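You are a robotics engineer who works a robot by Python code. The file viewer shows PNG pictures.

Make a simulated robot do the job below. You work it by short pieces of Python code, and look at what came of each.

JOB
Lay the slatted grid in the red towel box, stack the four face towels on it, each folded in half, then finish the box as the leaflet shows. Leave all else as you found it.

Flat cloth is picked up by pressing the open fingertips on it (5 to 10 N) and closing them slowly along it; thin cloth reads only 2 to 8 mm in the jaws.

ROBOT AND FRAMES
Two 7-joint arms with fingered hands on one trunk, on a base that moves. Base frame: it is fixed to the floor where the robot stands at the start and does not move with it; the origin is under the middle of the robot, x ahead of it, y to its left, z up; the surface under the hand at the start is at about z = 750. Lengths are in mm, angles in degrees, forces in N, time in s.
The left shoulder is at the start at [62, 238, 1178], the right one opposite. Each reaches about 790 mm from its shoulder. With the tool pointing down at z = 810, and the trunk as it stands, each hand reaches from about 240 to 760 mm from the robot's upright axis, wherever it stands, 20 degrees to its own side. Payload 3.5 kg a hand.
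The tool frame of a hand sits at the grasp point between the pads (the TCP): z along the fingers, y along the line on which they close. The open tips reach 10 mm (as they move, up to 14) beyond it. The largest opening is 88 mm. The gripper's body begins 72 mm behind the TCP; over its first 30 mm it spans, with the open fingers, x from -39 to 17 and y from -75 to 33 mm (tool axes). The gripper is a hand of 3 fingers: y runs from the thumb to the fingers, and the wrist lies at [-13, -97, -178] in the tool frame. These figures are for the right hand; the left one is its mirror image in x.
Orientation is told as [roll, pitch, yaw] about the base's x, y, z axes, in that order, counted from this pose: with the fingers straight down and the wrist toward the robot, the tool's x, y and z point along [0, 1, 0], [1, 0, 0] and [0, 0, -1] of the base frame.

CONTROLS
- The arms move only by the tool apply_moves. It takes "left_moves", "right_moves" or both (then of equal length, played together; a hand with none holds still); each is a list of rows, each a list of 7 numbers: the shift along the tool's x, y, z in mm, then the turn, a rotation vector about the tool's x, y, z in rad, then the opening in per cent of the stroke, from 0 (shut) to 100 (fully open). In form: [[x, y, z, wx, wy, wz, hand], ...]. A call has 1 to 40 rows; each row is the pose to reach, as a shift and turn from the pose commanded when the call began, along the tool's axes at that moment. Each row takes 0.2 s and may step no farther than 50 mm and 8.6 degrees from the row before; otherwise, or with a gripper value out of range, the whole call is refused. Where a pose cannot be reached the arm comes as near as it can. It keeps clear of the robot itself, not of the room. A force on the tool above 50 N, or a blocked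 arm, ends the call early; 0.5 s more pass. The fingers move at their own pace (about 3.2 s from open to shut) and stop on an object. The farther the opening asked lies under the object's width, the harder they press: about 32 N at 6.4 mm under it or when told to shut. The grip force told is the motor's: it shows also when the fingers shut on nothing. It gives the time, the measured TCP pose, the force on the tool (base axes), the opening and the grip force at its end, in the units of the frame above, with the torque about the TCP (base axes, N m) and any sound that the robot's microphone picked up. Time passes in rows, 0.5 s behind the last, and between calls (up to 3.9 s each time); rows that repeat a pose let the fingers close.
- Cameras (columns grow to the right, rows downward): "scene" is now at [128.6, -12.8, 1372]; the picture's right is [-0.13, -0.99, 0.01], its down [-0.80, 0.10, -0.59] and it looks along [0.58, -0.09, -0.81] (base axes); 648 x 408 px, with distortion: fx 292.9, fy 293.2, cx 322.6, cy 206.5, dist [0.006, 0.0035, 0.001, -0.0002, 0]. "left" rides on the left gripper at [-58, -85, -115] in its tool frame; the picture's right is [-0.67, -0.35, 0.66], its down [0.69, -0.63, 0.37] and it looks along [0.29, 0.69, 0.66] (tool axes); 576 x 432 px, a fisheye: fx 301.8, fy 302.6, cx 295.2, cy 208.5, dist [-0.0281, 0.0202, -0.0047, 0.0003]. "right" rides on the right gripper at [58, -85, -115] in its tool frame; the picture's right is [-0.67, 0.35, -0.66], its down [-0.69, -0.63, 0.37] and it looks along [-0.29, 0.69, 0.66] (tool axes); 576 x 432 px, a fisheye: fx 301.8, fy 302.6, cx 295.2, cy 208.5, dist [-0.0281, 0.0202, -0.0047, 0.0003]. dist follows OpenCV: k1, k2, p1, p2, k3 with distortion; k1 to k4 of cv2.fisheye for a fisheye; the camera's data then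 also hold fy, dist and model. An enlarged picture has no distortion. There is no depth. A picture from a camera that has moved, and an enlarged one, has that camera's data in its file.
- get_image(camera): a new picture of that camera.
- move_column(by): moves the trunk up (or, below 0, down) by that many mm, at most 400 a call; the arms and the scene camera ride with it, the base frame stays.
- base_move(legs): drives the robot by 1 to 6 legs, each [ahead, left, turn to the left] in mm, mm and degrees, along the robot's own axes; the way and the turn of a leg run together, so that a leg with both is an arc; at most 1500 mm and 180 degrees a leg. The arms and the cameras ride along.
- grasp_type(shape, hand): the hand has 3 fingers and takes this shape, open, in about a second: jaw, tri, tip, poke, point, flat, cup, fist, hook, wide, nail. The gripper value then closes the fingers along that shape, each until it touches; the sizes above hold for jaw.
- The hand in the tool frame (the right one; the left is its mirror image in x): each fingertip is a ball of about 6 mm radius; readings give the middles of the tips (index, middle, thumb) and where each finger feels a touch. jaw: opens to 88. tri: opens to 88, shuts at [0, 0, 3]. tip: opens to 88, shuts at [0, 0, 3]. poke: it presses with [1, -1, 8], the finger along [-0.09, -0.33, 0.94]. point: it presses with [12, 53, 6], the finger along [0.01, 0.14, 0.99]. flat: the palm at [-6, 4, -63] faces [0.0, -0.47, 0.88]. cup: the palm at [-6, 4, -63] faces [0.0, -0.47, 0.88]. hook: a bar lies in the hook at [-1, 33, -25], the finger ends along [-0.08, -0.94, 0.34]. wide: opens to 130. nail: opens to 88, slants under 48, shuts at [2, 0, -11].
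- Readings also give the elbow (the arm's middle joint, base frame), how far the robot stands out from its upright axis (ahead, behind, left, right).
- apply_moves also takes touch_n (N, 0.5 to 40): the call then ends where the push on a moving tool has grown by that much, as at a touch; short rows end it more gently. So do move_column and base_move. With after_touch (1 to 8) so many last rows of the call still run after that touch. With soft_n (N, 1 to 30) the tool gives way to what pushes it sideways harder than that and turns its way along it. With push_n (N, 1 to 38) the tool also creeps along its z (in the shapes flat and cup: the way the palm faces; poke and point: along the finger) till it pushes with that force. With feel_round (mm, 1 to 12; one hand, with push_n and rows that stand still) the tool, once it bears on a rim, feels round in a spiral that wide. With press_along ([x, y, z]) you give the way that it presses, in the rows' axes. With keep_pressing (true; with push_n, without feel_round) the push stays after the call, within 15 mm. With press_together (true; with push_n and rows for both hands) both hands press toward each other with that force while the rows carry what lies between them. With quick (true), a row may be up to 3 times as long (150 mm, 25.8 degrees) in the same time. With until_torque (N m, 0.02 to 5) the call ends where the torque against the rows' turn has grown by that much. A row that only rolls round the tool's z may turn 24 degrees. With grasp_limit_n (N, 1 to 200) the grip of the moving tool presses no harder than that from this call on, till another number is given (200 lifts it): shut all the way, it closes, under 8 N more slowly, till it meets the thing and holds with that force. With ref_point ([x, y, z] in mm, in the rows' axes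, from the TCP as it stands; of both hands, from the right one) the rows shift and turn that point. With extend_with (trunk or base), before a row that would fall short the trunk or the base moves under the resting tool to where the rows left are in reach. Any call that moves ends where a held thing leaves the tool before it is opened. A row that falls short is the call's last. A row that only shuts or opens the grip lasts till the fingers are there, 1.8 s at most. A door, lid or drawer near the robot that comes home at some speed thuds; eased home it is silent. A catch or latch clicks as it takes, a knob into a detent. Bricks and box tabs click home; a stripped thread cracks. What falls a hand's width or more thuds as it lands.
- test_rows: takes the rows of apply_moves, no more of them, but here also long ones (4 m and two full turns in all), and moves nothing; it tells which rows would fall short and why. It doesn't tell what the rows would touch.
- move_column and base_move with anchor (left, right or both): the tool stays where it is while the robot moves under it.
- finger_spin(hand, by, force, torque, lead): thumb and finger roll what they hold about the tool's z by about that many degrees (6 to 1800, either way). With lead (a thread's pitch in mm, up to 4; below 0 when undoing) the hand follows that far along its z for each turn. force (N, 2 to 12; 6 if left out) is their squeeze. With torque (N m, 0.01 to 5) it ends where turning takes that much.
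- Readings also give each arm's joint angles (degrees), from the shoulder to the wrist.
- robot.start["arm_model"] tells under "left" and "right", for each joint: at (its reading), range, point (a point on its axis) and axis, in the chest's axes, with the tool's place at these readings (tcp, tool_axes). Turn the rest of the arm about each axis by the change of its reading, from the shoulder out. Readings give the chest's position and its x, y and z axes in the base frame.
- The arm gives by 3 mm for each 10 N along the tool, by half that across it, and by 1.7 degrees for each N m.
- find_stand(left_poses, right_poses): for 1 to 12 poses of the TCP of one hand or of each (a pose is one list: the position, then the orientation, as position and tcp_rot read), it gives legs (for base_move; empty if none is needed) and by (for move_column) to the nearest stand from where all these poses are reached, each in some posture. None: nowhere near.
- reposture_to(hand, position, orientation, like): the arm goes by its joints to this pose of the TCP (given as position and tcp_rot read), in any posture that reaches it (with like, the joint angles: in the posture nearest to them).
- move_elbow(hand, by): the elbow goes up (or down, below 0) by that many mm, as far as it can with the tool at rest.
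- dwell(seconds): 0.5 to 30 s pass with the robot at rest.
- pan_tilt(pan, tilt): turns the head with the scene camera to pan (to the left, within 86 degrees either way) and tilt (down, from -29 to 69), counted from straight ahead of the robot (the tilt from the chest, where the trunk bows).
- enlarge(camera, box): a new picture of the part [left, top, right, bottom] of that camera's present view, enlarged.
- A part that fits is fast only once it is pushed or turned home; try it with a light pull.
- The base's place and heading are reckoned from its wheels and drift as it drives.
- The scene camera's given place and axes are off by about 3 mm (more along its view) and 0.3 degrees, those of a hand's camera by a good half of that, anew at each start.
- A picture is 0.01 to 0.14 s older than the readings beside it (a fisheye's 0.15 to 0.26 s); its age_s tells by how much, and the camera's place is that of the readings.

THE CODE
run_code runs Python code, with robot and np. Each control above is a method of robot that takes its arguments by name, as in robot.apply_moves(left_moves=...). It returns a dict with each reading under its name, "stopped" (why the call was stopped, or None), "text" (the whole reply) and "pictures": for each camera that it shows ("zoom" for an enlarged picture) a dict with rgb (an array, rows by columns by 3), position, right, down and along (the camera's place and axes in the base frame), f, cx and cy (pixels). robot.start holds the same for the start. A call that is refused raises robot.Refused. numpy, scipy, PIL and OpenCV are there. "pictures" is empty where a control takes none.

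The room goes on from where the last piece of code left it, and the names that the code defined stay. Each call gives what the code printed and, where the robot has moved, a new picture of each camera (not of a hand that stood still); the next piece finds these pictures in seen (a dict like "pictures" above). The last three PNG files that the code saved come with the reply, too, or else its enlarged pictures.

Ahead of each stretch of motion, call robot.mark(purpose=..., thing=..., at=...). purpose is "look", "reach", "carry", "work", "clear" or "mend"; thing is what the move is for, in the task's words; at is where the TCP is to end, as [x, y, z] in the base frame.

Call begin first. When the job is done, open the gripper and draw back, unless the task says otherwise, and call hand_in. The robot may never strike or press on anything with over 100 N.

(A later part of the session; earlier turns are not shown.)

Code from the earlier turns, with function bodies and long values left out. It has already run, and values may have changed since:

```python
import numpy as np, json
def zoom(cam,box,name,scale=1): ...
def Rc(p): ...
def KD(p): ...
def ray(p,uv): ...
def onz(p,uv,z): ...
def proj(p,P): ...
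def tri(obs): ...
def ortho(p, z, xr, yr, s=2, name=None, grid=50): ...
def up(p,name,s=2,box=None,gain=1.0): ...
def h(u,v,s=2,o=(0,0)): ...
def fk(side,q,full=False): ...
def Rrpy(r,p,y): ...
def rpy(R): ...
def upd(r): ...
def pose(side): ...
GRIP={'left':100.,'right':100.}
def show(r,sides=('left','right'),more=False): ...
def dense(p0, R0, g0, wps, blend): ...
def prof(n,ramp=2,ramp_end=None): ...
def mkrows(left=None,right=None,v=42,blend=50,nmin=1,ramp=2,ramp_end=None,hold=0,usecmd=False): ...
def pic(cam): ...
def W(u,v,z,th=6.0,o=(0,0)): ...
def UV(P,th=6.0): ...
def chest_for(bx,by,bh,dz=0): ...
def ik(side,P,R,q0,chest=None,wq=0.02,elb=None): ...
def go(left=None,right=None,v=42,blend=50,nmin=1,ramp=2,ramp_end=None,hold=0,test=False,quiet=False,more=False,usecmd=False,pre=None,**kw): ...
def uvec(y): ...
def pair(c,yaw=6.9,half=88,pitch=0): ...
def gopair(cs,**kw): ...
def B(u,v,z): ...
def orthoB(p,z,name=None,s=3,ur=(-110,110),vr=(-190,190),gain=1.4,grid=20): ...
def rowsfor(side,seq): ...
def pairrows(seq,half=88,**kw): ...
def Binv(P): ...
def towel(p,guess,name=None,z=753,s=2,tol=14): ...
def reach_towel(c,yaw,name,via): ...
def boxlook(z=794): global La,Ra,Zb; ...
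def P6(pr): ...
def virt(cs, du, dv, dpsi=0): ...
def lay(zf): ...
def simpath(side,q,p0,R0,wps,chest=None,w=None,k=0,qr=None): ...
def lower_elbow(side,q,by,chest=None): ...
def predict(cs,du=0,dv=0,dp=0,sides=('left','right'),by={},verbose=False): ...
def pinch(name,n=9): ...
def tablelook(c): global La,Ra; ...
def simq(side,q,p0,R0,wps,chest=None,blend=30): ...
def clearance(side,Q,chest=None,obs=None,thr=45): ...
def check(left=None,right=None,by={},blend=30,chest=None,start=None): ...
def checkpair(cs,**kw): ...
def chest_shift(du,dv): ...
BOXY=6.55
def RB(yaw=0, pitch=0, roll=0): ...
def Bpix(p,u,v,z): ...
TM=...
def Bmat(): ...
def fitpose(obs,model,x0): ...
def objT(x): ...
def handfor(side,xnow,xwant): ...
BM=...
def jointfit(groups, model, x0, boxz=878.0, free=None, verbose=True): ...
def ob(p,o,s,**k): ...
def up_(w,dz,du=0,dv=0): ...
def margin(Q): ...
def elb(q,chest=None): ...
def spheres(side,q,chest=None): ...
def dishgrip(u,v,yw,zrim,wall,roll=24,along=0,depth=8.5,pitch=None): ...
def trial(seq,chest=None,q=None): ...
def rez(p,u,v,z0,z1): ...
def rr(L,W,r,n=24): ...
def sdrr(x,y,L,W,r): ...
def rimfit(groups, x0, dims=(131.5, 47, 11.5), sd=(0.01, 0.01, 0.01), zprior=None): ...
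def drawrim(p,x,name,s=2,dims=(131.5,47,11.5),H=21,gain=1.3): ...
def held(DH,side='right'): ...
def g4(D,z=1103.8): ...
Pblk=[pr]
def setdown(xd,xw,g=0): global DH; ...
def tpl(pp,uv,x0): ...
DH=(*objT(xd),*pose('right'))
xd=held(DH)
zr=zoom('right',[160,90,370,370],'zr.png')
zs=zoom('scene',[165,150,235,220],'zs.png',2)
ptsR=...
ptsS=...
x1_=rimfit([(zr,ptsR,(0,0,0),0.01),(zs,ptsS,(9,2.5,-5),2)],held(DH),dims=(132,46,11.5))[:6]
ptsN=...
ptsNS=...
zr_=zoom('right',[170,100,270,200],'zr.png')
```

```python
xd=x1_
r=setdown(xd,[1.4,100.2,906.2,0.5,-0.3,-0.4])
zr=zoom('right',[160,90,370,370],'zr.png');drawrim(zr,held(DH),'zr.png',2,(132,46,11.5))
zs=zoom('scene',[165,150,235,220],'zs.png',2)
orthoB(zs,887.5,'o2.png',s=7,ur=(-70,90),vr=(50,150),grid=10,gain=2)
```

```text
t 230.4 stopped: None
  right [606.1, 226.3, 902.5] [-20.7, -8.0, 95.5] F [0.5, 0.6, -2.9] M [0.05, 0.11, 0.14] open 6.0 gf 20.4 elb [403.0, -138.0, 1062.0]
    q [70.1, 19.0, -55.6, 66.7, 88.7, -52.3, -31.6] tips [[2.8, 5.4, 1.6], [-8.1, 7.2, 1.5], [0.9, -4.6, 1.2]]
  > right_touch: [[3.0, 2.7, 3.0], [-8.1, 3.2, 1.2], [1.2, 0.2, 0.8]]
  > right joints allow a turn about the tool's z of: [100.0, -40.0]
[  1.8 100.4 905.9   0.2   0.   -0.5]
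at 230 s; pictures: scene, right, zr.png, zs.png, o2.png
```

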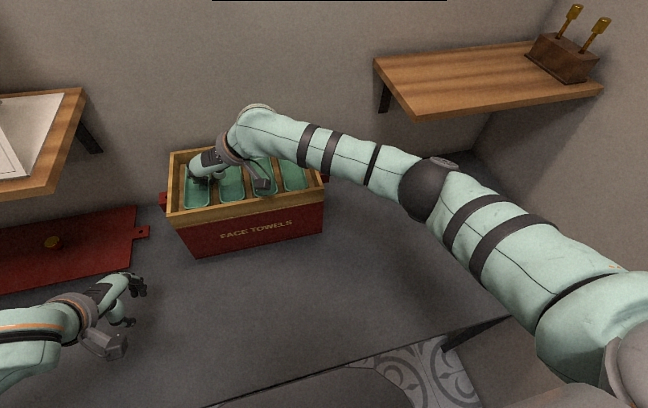

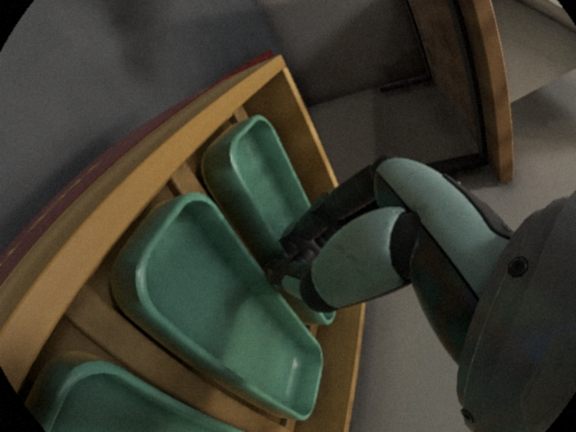

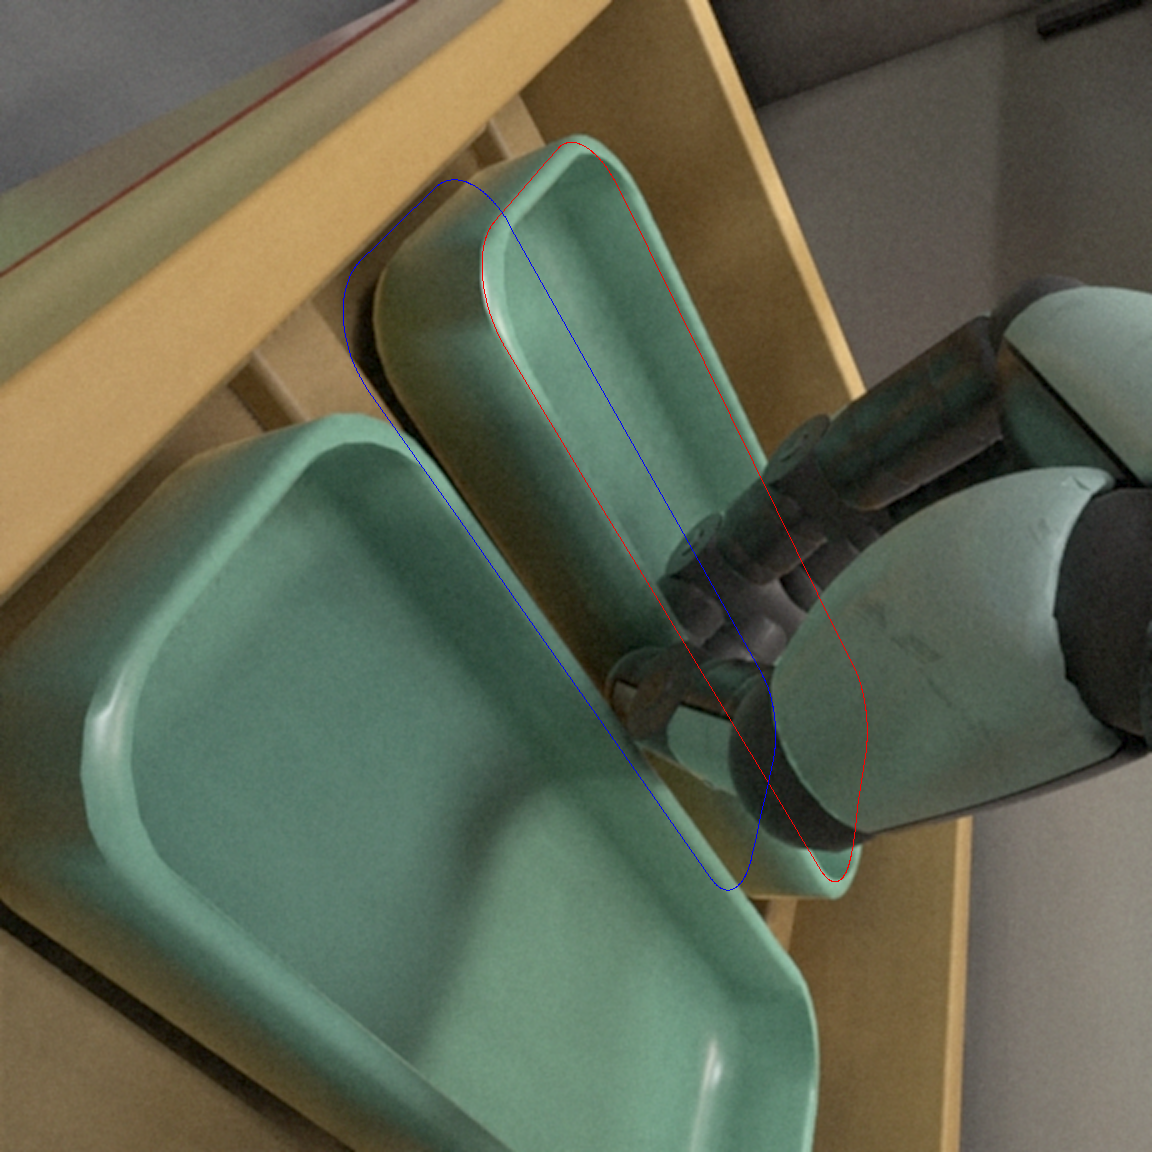

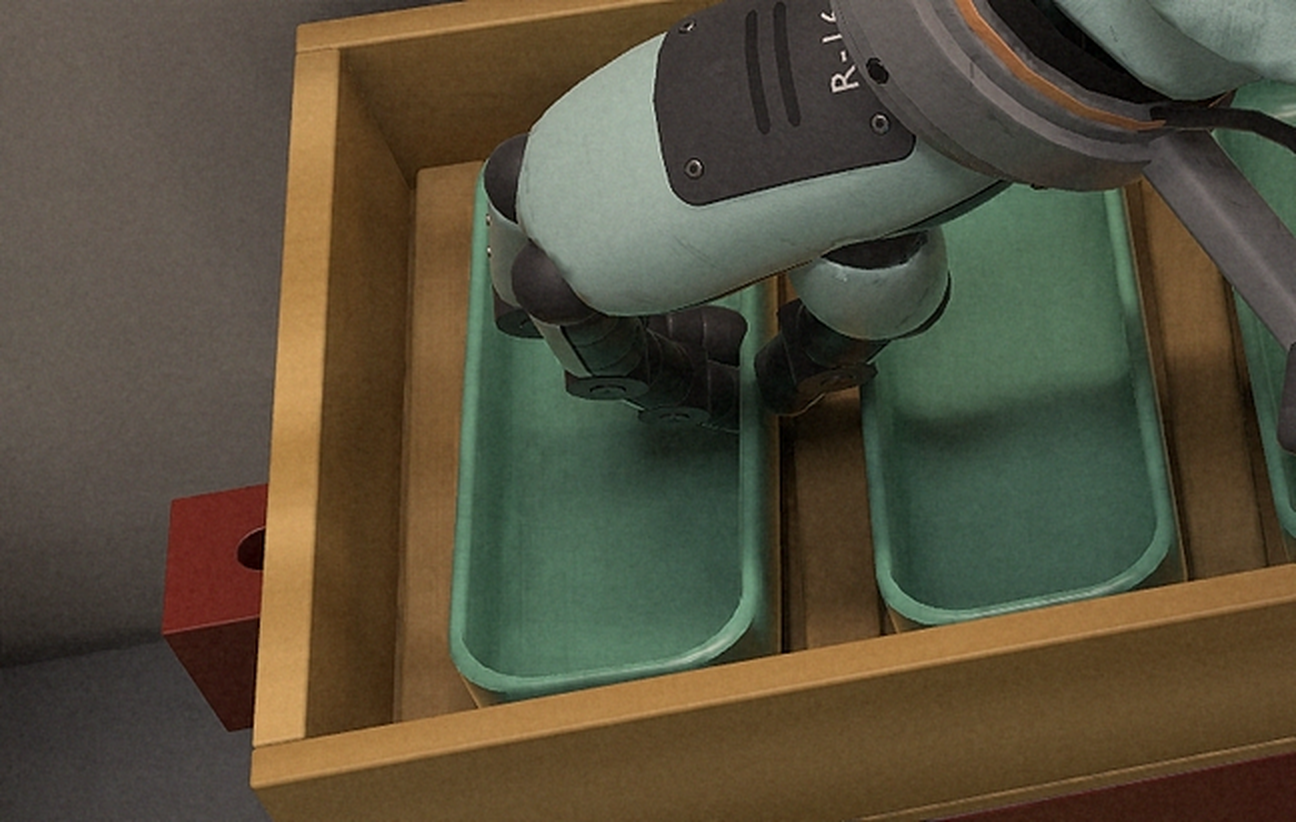

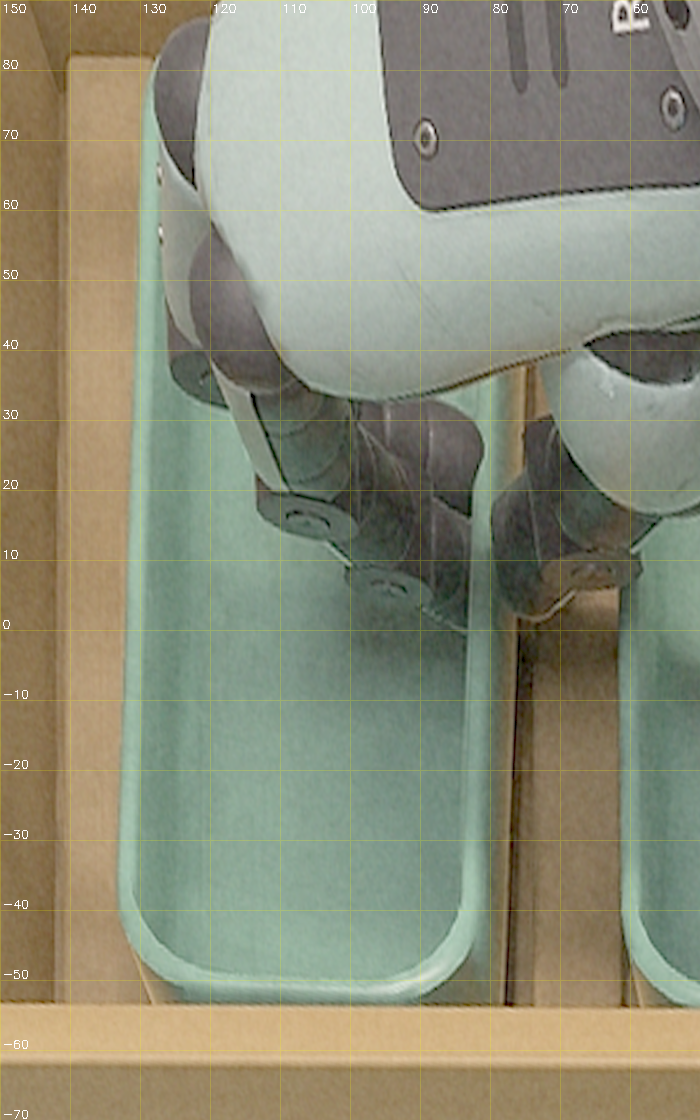

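```python
ptsR=[h(*v,2) for v in [(578,145),(603,155),(632,197),(685,300),(728,390),(765,465),(857,858),(838,889),(814,866),(688,640),(652,575),(577,447),(517,350),(493,298),(493,240),(513,208),(547,172)]]
ptsS=[h(*v,2) for v in [(481,190),(474,330),(465,480),(457,635),(470,668),(513,686),(592,679),(672,671),(717,654),(747,608),(751,500),(753,300)]]
x1_=rimfit([(zr,ptsR,(0,0,0),0.01),(zs,ptsS,(9.5,2.5,-5.7),1)],held(DH),dims=(132,46,11.5))[:6]
c,Ro=objT(x1_)
for a_ in((55,24),(55,-24),(-55,24),(-55,-24)): print(a_,Binv(c+Ro@np.array([*a_,0])),Binv(c+Ro@np.array([*a_,-22.9])))
```

```text
pose [3.05, 101.47, 906.37, 1.79, -0.66, -2.35] sd [0.29, 0.48, 0.26, 0.25, 0.19, 0.25] dims [132.0, 46.0, 11.5] offs [0.0, -0.0, 0.0, 9.3, 3.3, -6.3] rms 0.41
(55, 24) [ 59.  123.2 907.8] [ 59.3 123.9 884.9]
(55, -24) [ 57.   75.2 906.3] [ 57.3  75.9 883.4]
(-55, 24) [-50.9 127.7 906.5] [-50.6 128.4 883.6]
(-55, -24) [-52.9  79.8 905. ] [-52.6  80.5 882.1]
at 230 s; pictures: none, as the robot has not moved
```

```python
p,R=pose('right');a,l=uvec(BOXY)
robot.mark(purpose='clear',thing='fourth green dish',at=(p+[0,0,60]).round().tolist())
rows=rowsfor('right',[(p+dv*l+[0,0,dz],R,15) for dv,dz in((0,0),(1,0),(2.3,0.5),(2.7,4),(2.7,13),(2,28),(1,46),(0,60))])
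r=upd(robot.apply_moves(right_moves=rows));GRIP['right']=15;show(r,['right'],True)
zs=zoom('scene',[160,115,320,230],'zs.png',2)
pr=pic('right');up(pr,'r.png',2,gain=1.3)
```

```text
t 233.2 stopped: None
  right [605.3, 226.5, 963.0] [-20.7, -8.1, 95.4] F [0.9, 0.7, -3.5] M [0.09, 0.06, 0.22] open 12.4 gf 0.0 elb [416.0, -145.0, 1096.0]
    q [75.7, 22.5, -55.5, 71.4, 92.1, -57.0, -24.5] tips [[4.3, 11.8, 3.1], [-9.1, 12.4, 3.1], [0.2, -12.4, 2.5]]
  > right joints allow a turn about the tool's z of: [120.0, -50.0]
at 233 s; pictures: scene, right, zs.png, r.png
```

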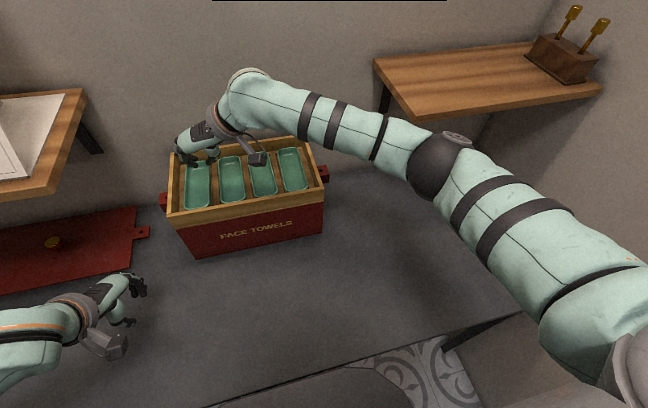

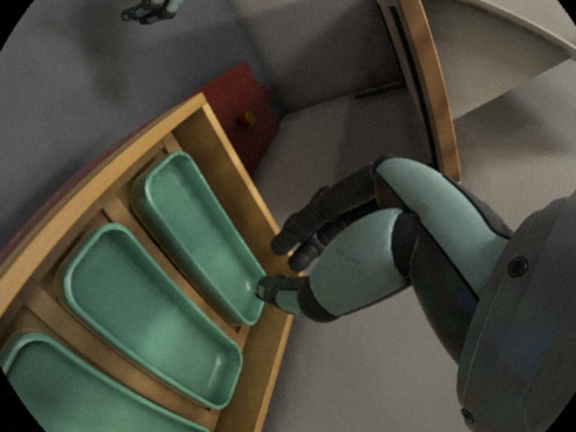

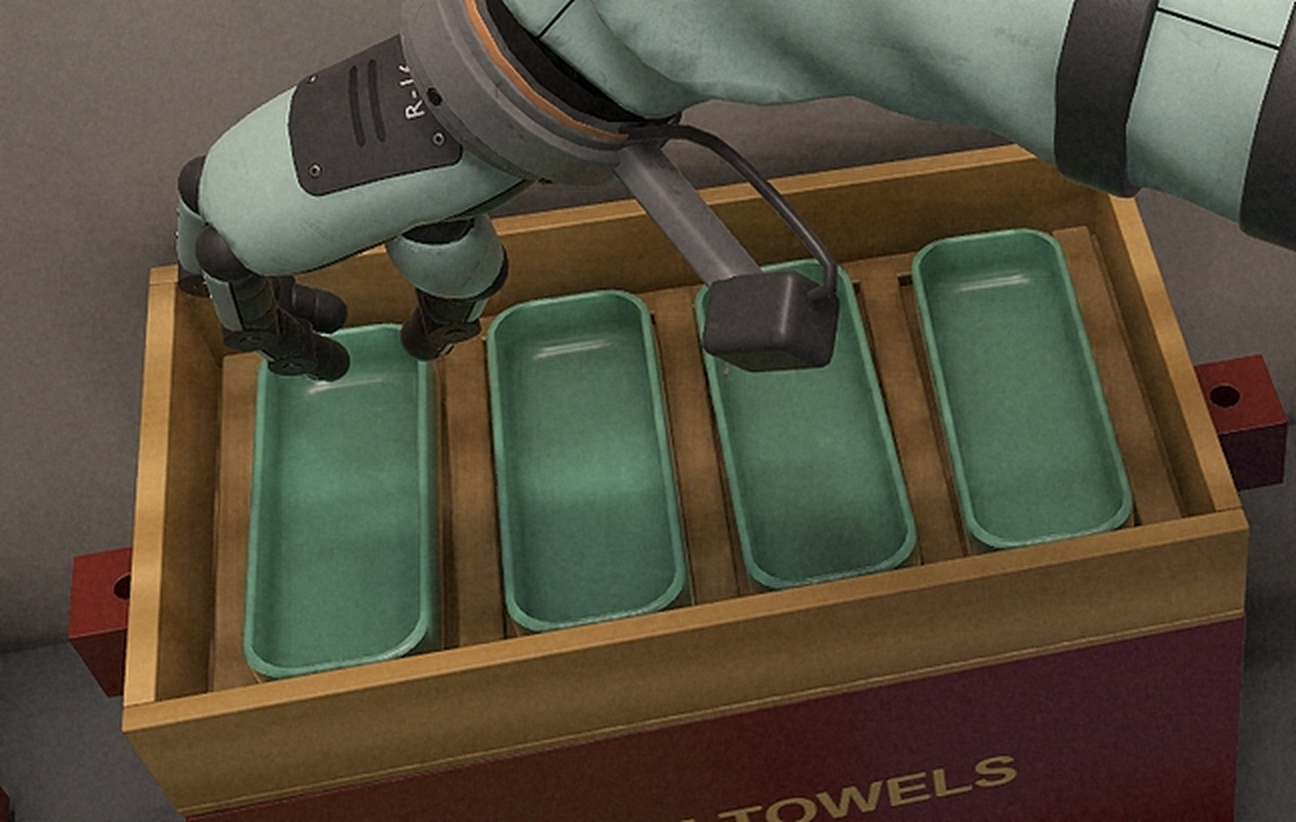

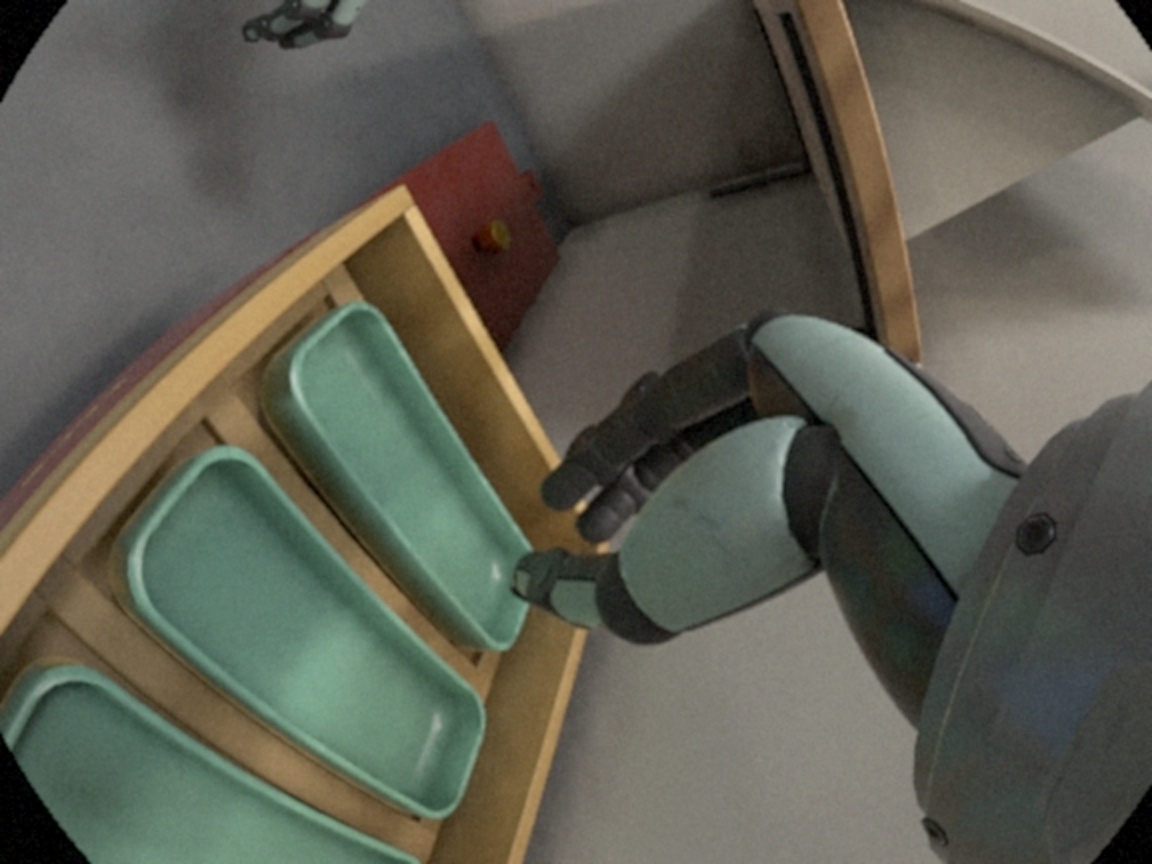

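```python
zr=zoom('right',[40,135,280,420],'zr.png');up(zr,'zr.png',2,gain=1.3)
zsd=zoom('scene',[175,148,255,218],'zs.png',2)
zk=zoom('right',[205,50,300,160],'zk.png',2)
```

```text
at 233 s; pictures: zr.png, zs.png, zk.png
```

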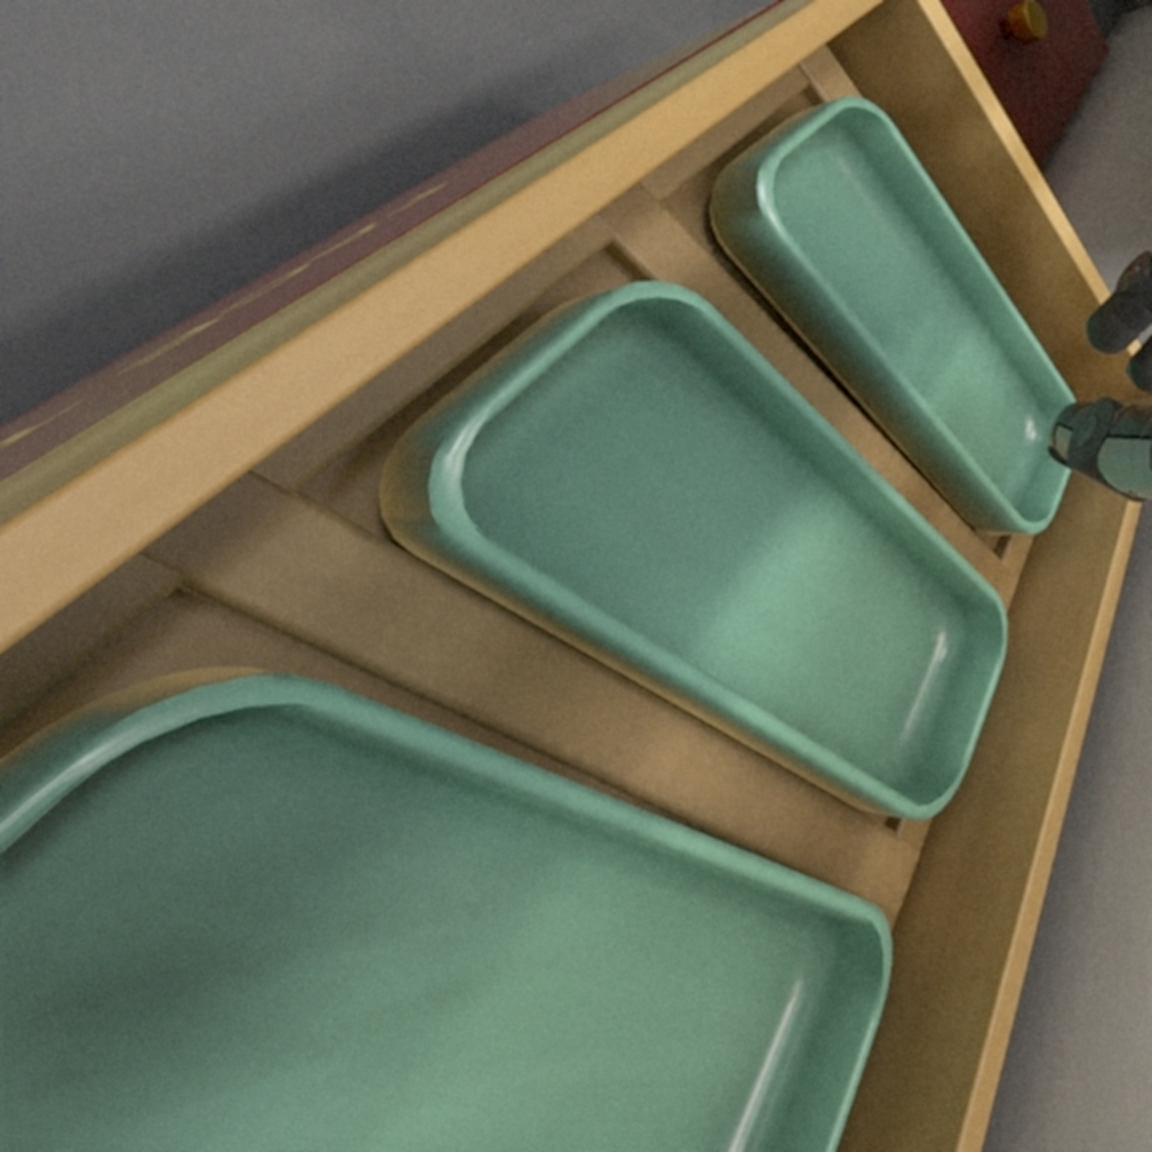

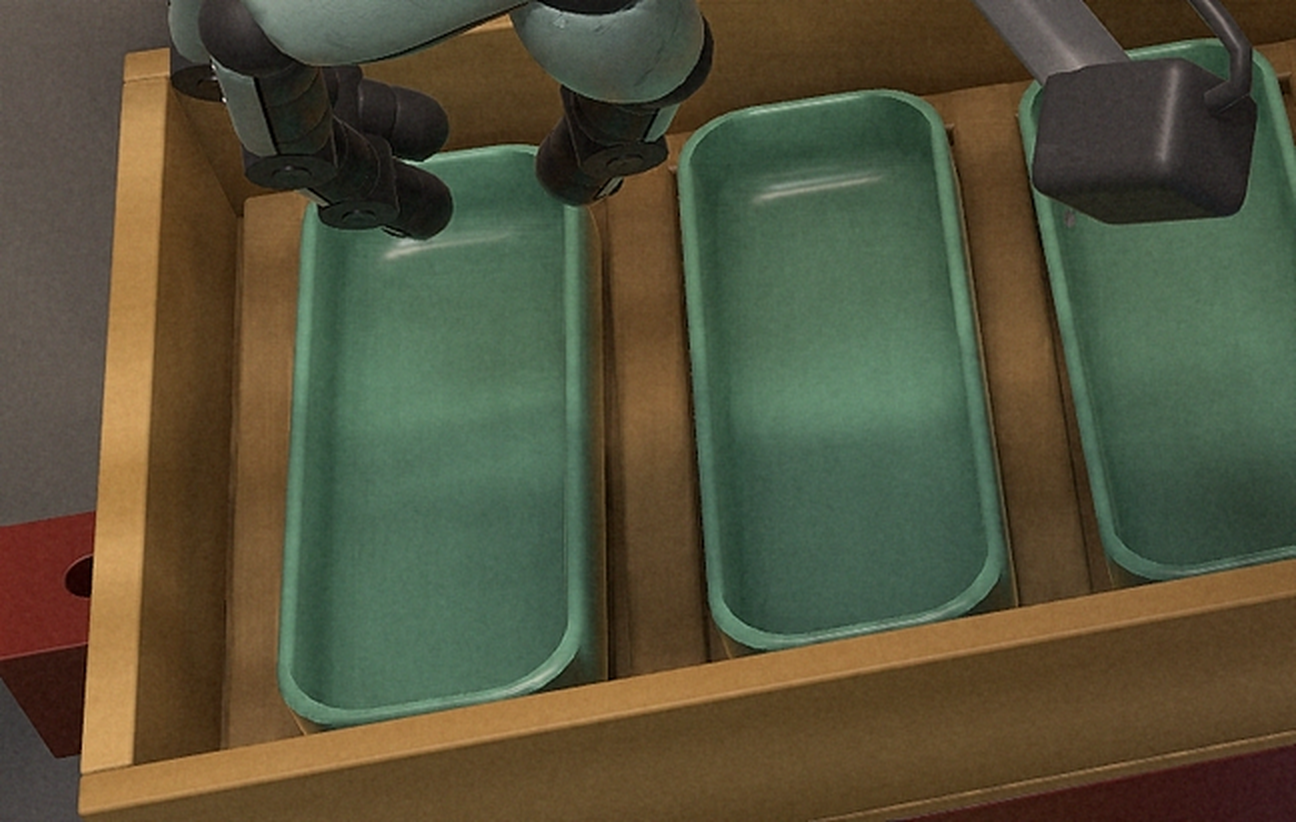

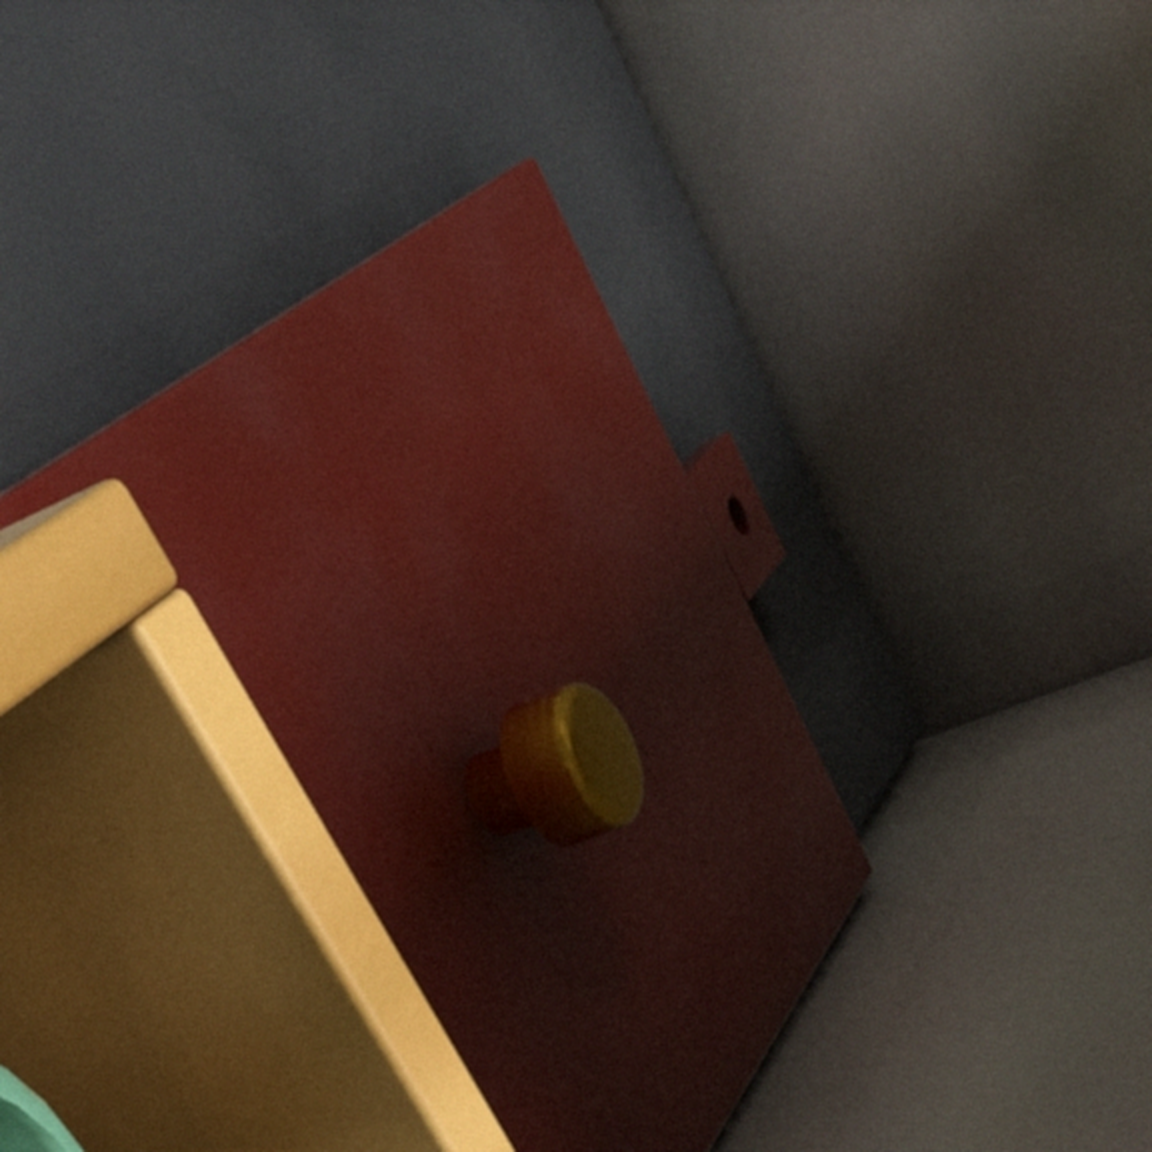

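```python
A1=[h(*v,2) for v in [(850,104),(880,116),(920,172),(980,262),(1040,352),(1070,402),(1068,475),(1050,515),(1033,529),(1005,510),(930,420),(850,320),(785,240),(766,200),(770,160),(800,133)]]
A2=[h(*v,2) for v in [(293,330),(288,480),(286,670),(298,703),(335,718),(420,707),(500,696),(545,679),(573,635),(575,500),(574,350),(573,220),(540,155),(490,151)]];A2[0]=h(303,330,2);A2[1]=h(296,480,2);A2[2]=h(287,660,2)
xA=rimfit([(zr,A1,(0,0,0),0.01),(zsd,A2,(9.5,2.5,-5.7),1)],[3,101,905,0,0,-2],dims=(132,46,11.5))
B1=[h(*v,2) for v in [(650,290),(692,299),(750,355),(850,455),(940,545),(990,597),(1003,635),(990,700),(962,775),(928,812),(890,800),(780,735),(650,660),(520,575),(465,535),(446,490),(462,440),(500,395),(560,345),(610,305)]]
B2=[h(*v,2) for v in [(686,170),(697,133),(735,113),(800,103),(870,94),(910,98),(936,125),(953,230),(975,380),(995,530),(991,573),(955,607),(880,624),(800,641),(755,640),(720,610),(708,480),(697,330)]]
xB=rimfit([(zr,B1,(0,0,0),0.01),(zsd,B2,(9.5,2.5,-5.7),1)],[3,34,905,0,0,0],dims=(132,46,11.5))
zl1=zoom('scene',[0,190,165,310],'zl1.png');up(zl1,'zl1.png',2,gain=1.6)
zl2=zoom('scene',[30,225,75,260],'zl2.png');up(zl2,'zl2.png',2,gain=1.6)
pl=pic('left');up(pl,'l.png',2,gain=1.4)
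```

```text
pose [2.73, 99.88, 905.42, 1.71, 0.59, -1.54] sd [0.31, 0.4, 0.44, 0.4, 0.19, 0.2] dims [132.0, 46.0, 11.5] offs [0.0, 0.0, -0.0, 9.0, 1.0, -5.2] rms 0.41
pose [1.79, 30.62, 906.79, 0.29, 1.11, 0.0] sd [0.24, 0.18, 0.38, 0.46, 0.16, 0.14] dims [132.0, 46.0, 11.5] offs [-0.0, 0.0, -0.0, 10.2, 0.3, -5.7] rms 0.35
at 233 s; pictures: zl1.png, zl2.png, l.png
```

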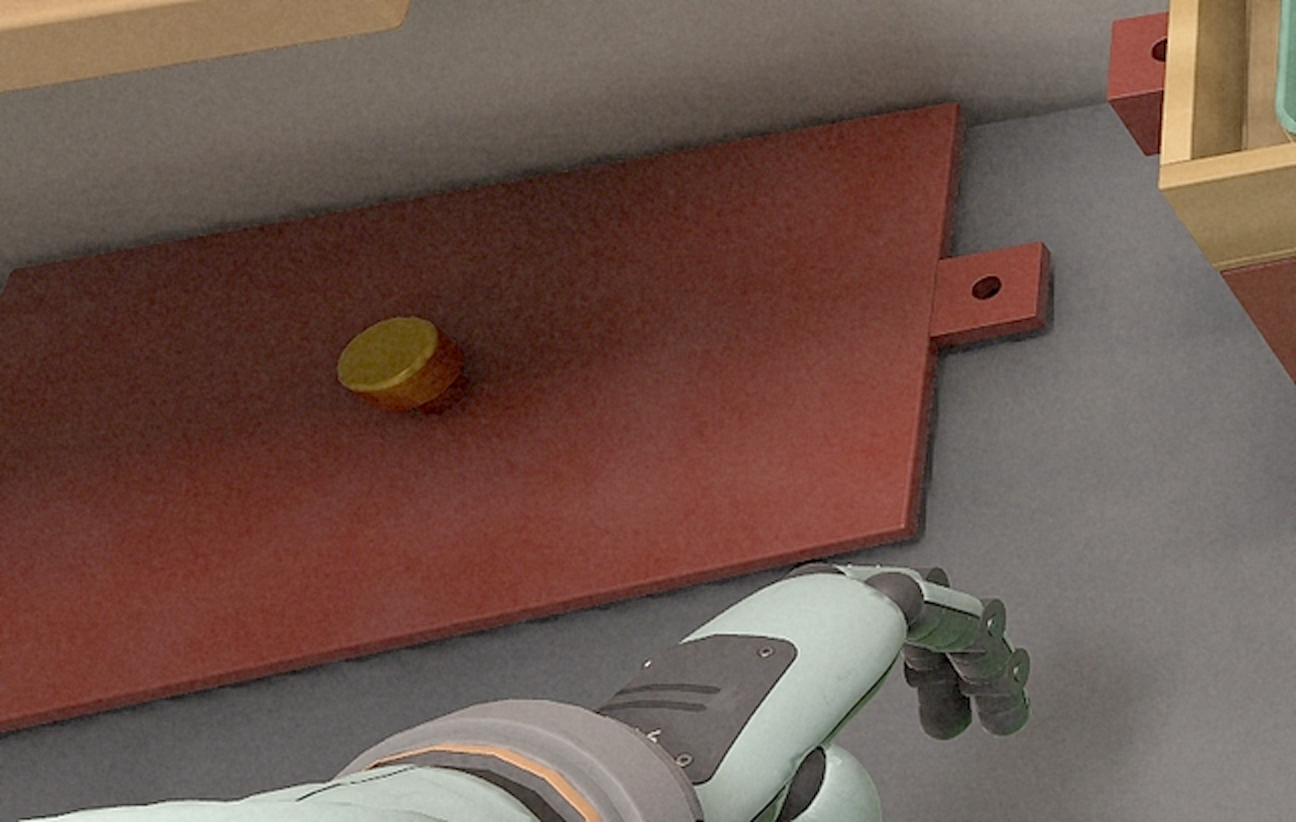

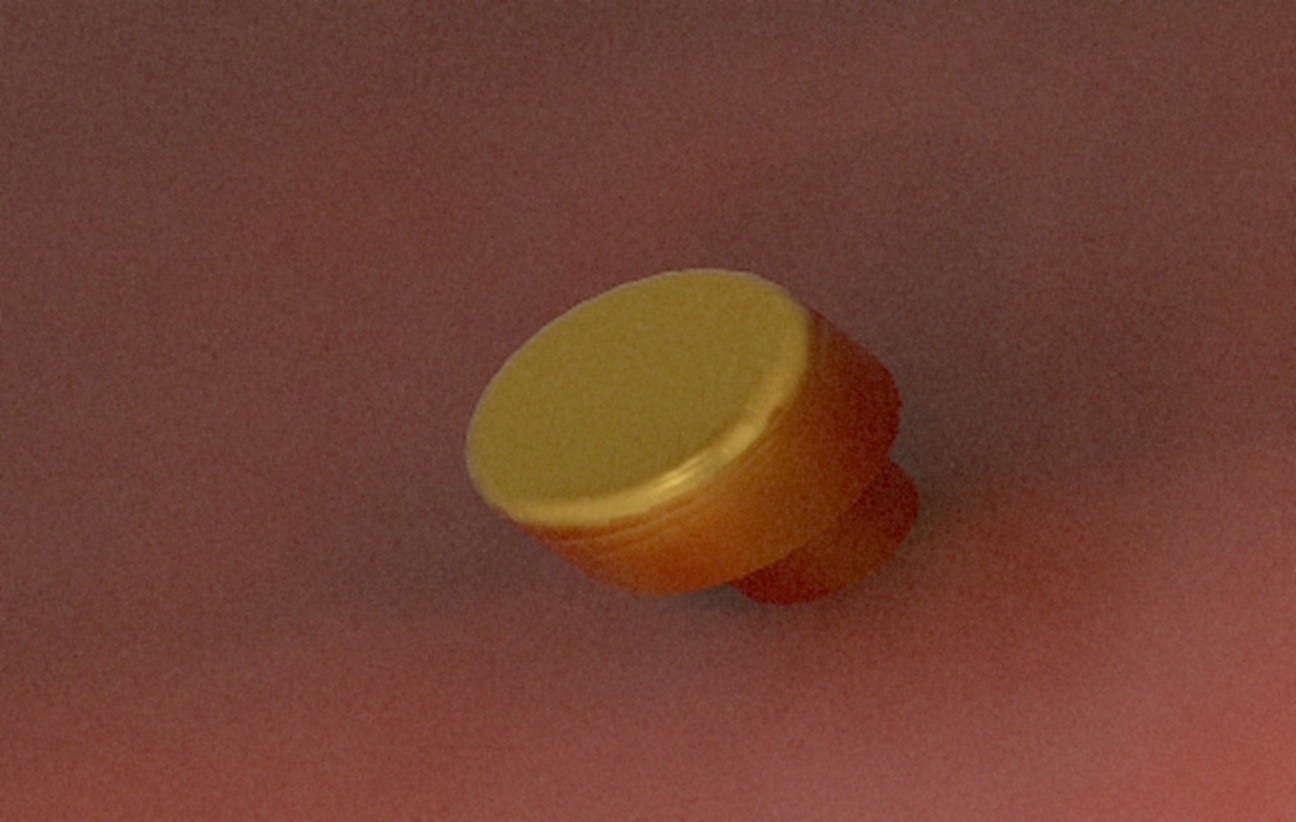

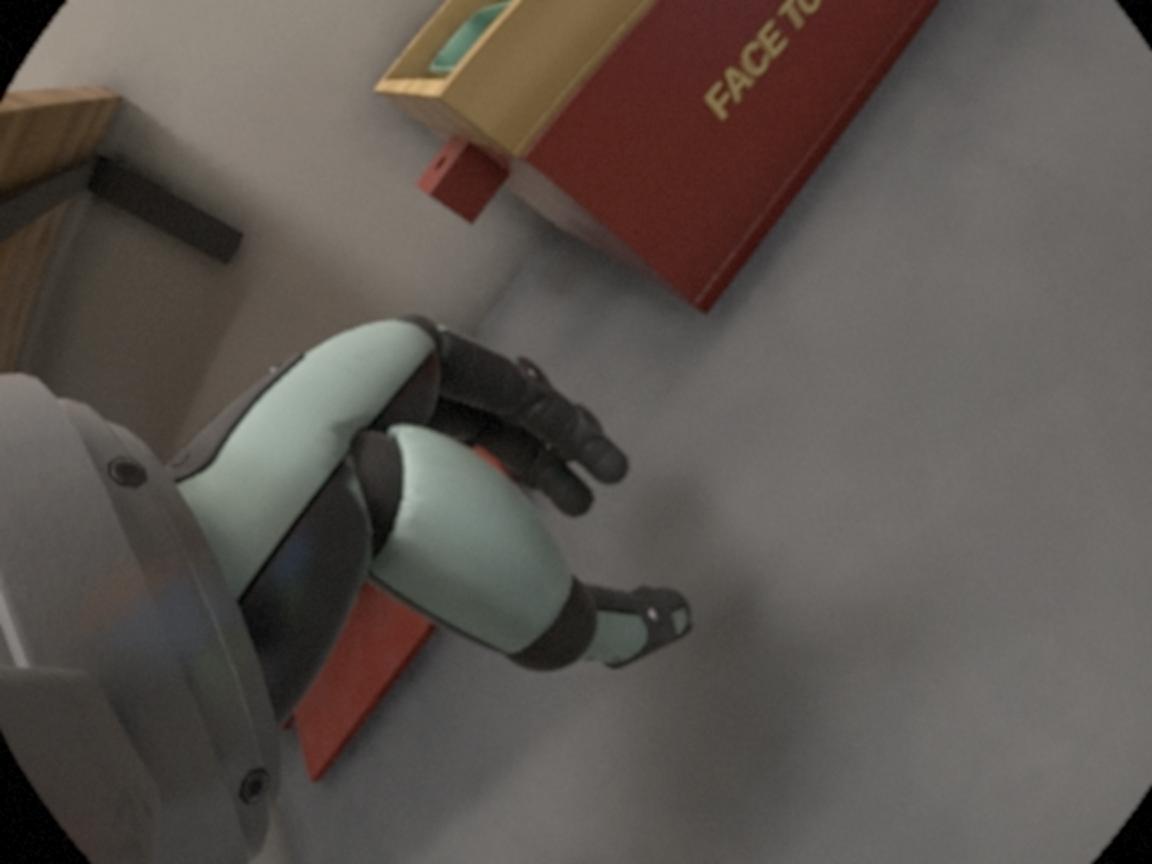

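```python
print(BM,TM)
print('knob',Binv(tri([(zk,h(603,755,2)),(zl2,h(640,393,2))])[0]) if False else '')
for nm,o in dict(knob=[(zk,h(603,755,2)),(zl2,h(640,393,2))],FL=[(zk,h(871,873,2)),(zl1,h(14,270,2))],NL=[(zk,h(535,160,2)),(pl,h(316,772,2))]).items():
    try: print(nm,tri(*[x for pr_ in o for x in pr_]))
    except Exception as e: print(nm,'err',e, tri(o))
for z in(760,764,768):
    print(z,{k:Binv(onz(zl1,h(*v,2),z))[:2].round(1).tolist() for k,v in dict(FL=(14,270),FR=(957,103),NR=(908,528),l1=(1042,241),l2=(1036,317),HR=(987,288)).items()})
    print(z,{k:Binv(onz(zk,h(*v,2),z))[:2].round(1).tolist() for k,v in dict(NL=(535,160),FL=(871,873),l1=(728,435),l2=(785,553),HL=(738,515)).items()})
```

```text
{'NLt': (-88, 150, 0), 'NRt': (-88, -150, 0), 'FLt': (88, 150, 0), 'FRt': (88, -150, 0), 'NLb': (-88, 150, -128), 'NRb': (-88, -150, -128), 'HL': (0, 167.5, 0), 'HR': (0, -167.5, 0)} {'NLt': (-88, 150, 41), 'NLb': (-88, 150, 0), 'FLt': (88, 150, 41), 'NRt': (-88, -150, 41), 'NRb': (-88, -150, 0), 'FRt': (88, -150, 41), 'FLb': (88, 150, 0), 'FRb': (88, -150, 0)}
knob 
knob err tri() takes 1 positional argument but 4 were given (array([575.5, 588.7, 789.6]), [1.0, 1.0])
FL err tri() takes 1 positional argument but 4 were given (array([645.4, 749.2, 762.4]), [0.5, 0.5])
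NL err tri() takes 1 positional argument but 4 were given (array([470.7, 713.2, 765.4]), [4.4, 4.4])
760 {'FL': [100.2, 592.6], 'FR': [100.7, 290.0], 'NR': [-77.2, 288.0], 'l1': [28.7, 255.2], 'l2': [-3.8, 254.8], 'HR': [12.6, 272.0]}
760 {'NL': [-77.8, 597.4], 'FL': [101.1, 596.8], 'l1': [-4.4, 632.1], 'l2': [26.9, 633.7], 'HL': [11.2, 616.7]}
764 {'FL': [96.6, 588.5], 'FR': [97.0, 287.9], 'NR': [-79.6, 285.9], 'l1': [25.5, 253.3], 'l2': [-6.8, 252.9], 'HR': [9.6, 270.0]}
764 {'NL': [-78.1, 588.5], 'FL': [98.2, 587.9], 'l1': [-5.7, 622.7], 'l2': [25.1, 624.2], 'HL': [9.6, 607.5]}
768 {'FL': [92.9, 584.5], 'FR': [93.4, 285.8], 'NR': [-82.1, 283.8], 'l1': [22.3, 251.4], 'l2': [-9.7, 251.0], 'HR': [6.5, 268.0]}
768 {'NL': [-78.4, 579.6], 'FL': [95.3, 579.0], 'l1': [-7.0, 613.2], 'l2': [23.3, 614.8], 'HL': [8.1, 598.3]}
at 233 s; pictures: none, as the robot has not moved
```

```python
orthoB(zl2,789.6,'o1.png',s=10,ur=(-25,40),vr=(395,475),grid=5,gain=1.8)
zp=zoom('scene',[520,0,625,90],'zp.png');up(zp,'zp.png',2,gain=1.5)
up(Pblk[0],'pb.png',4,box=[0,250,290,432],gain=1.8)
```

```text
at 233 s; pictures: o1.png, zp.png, pb.png
```

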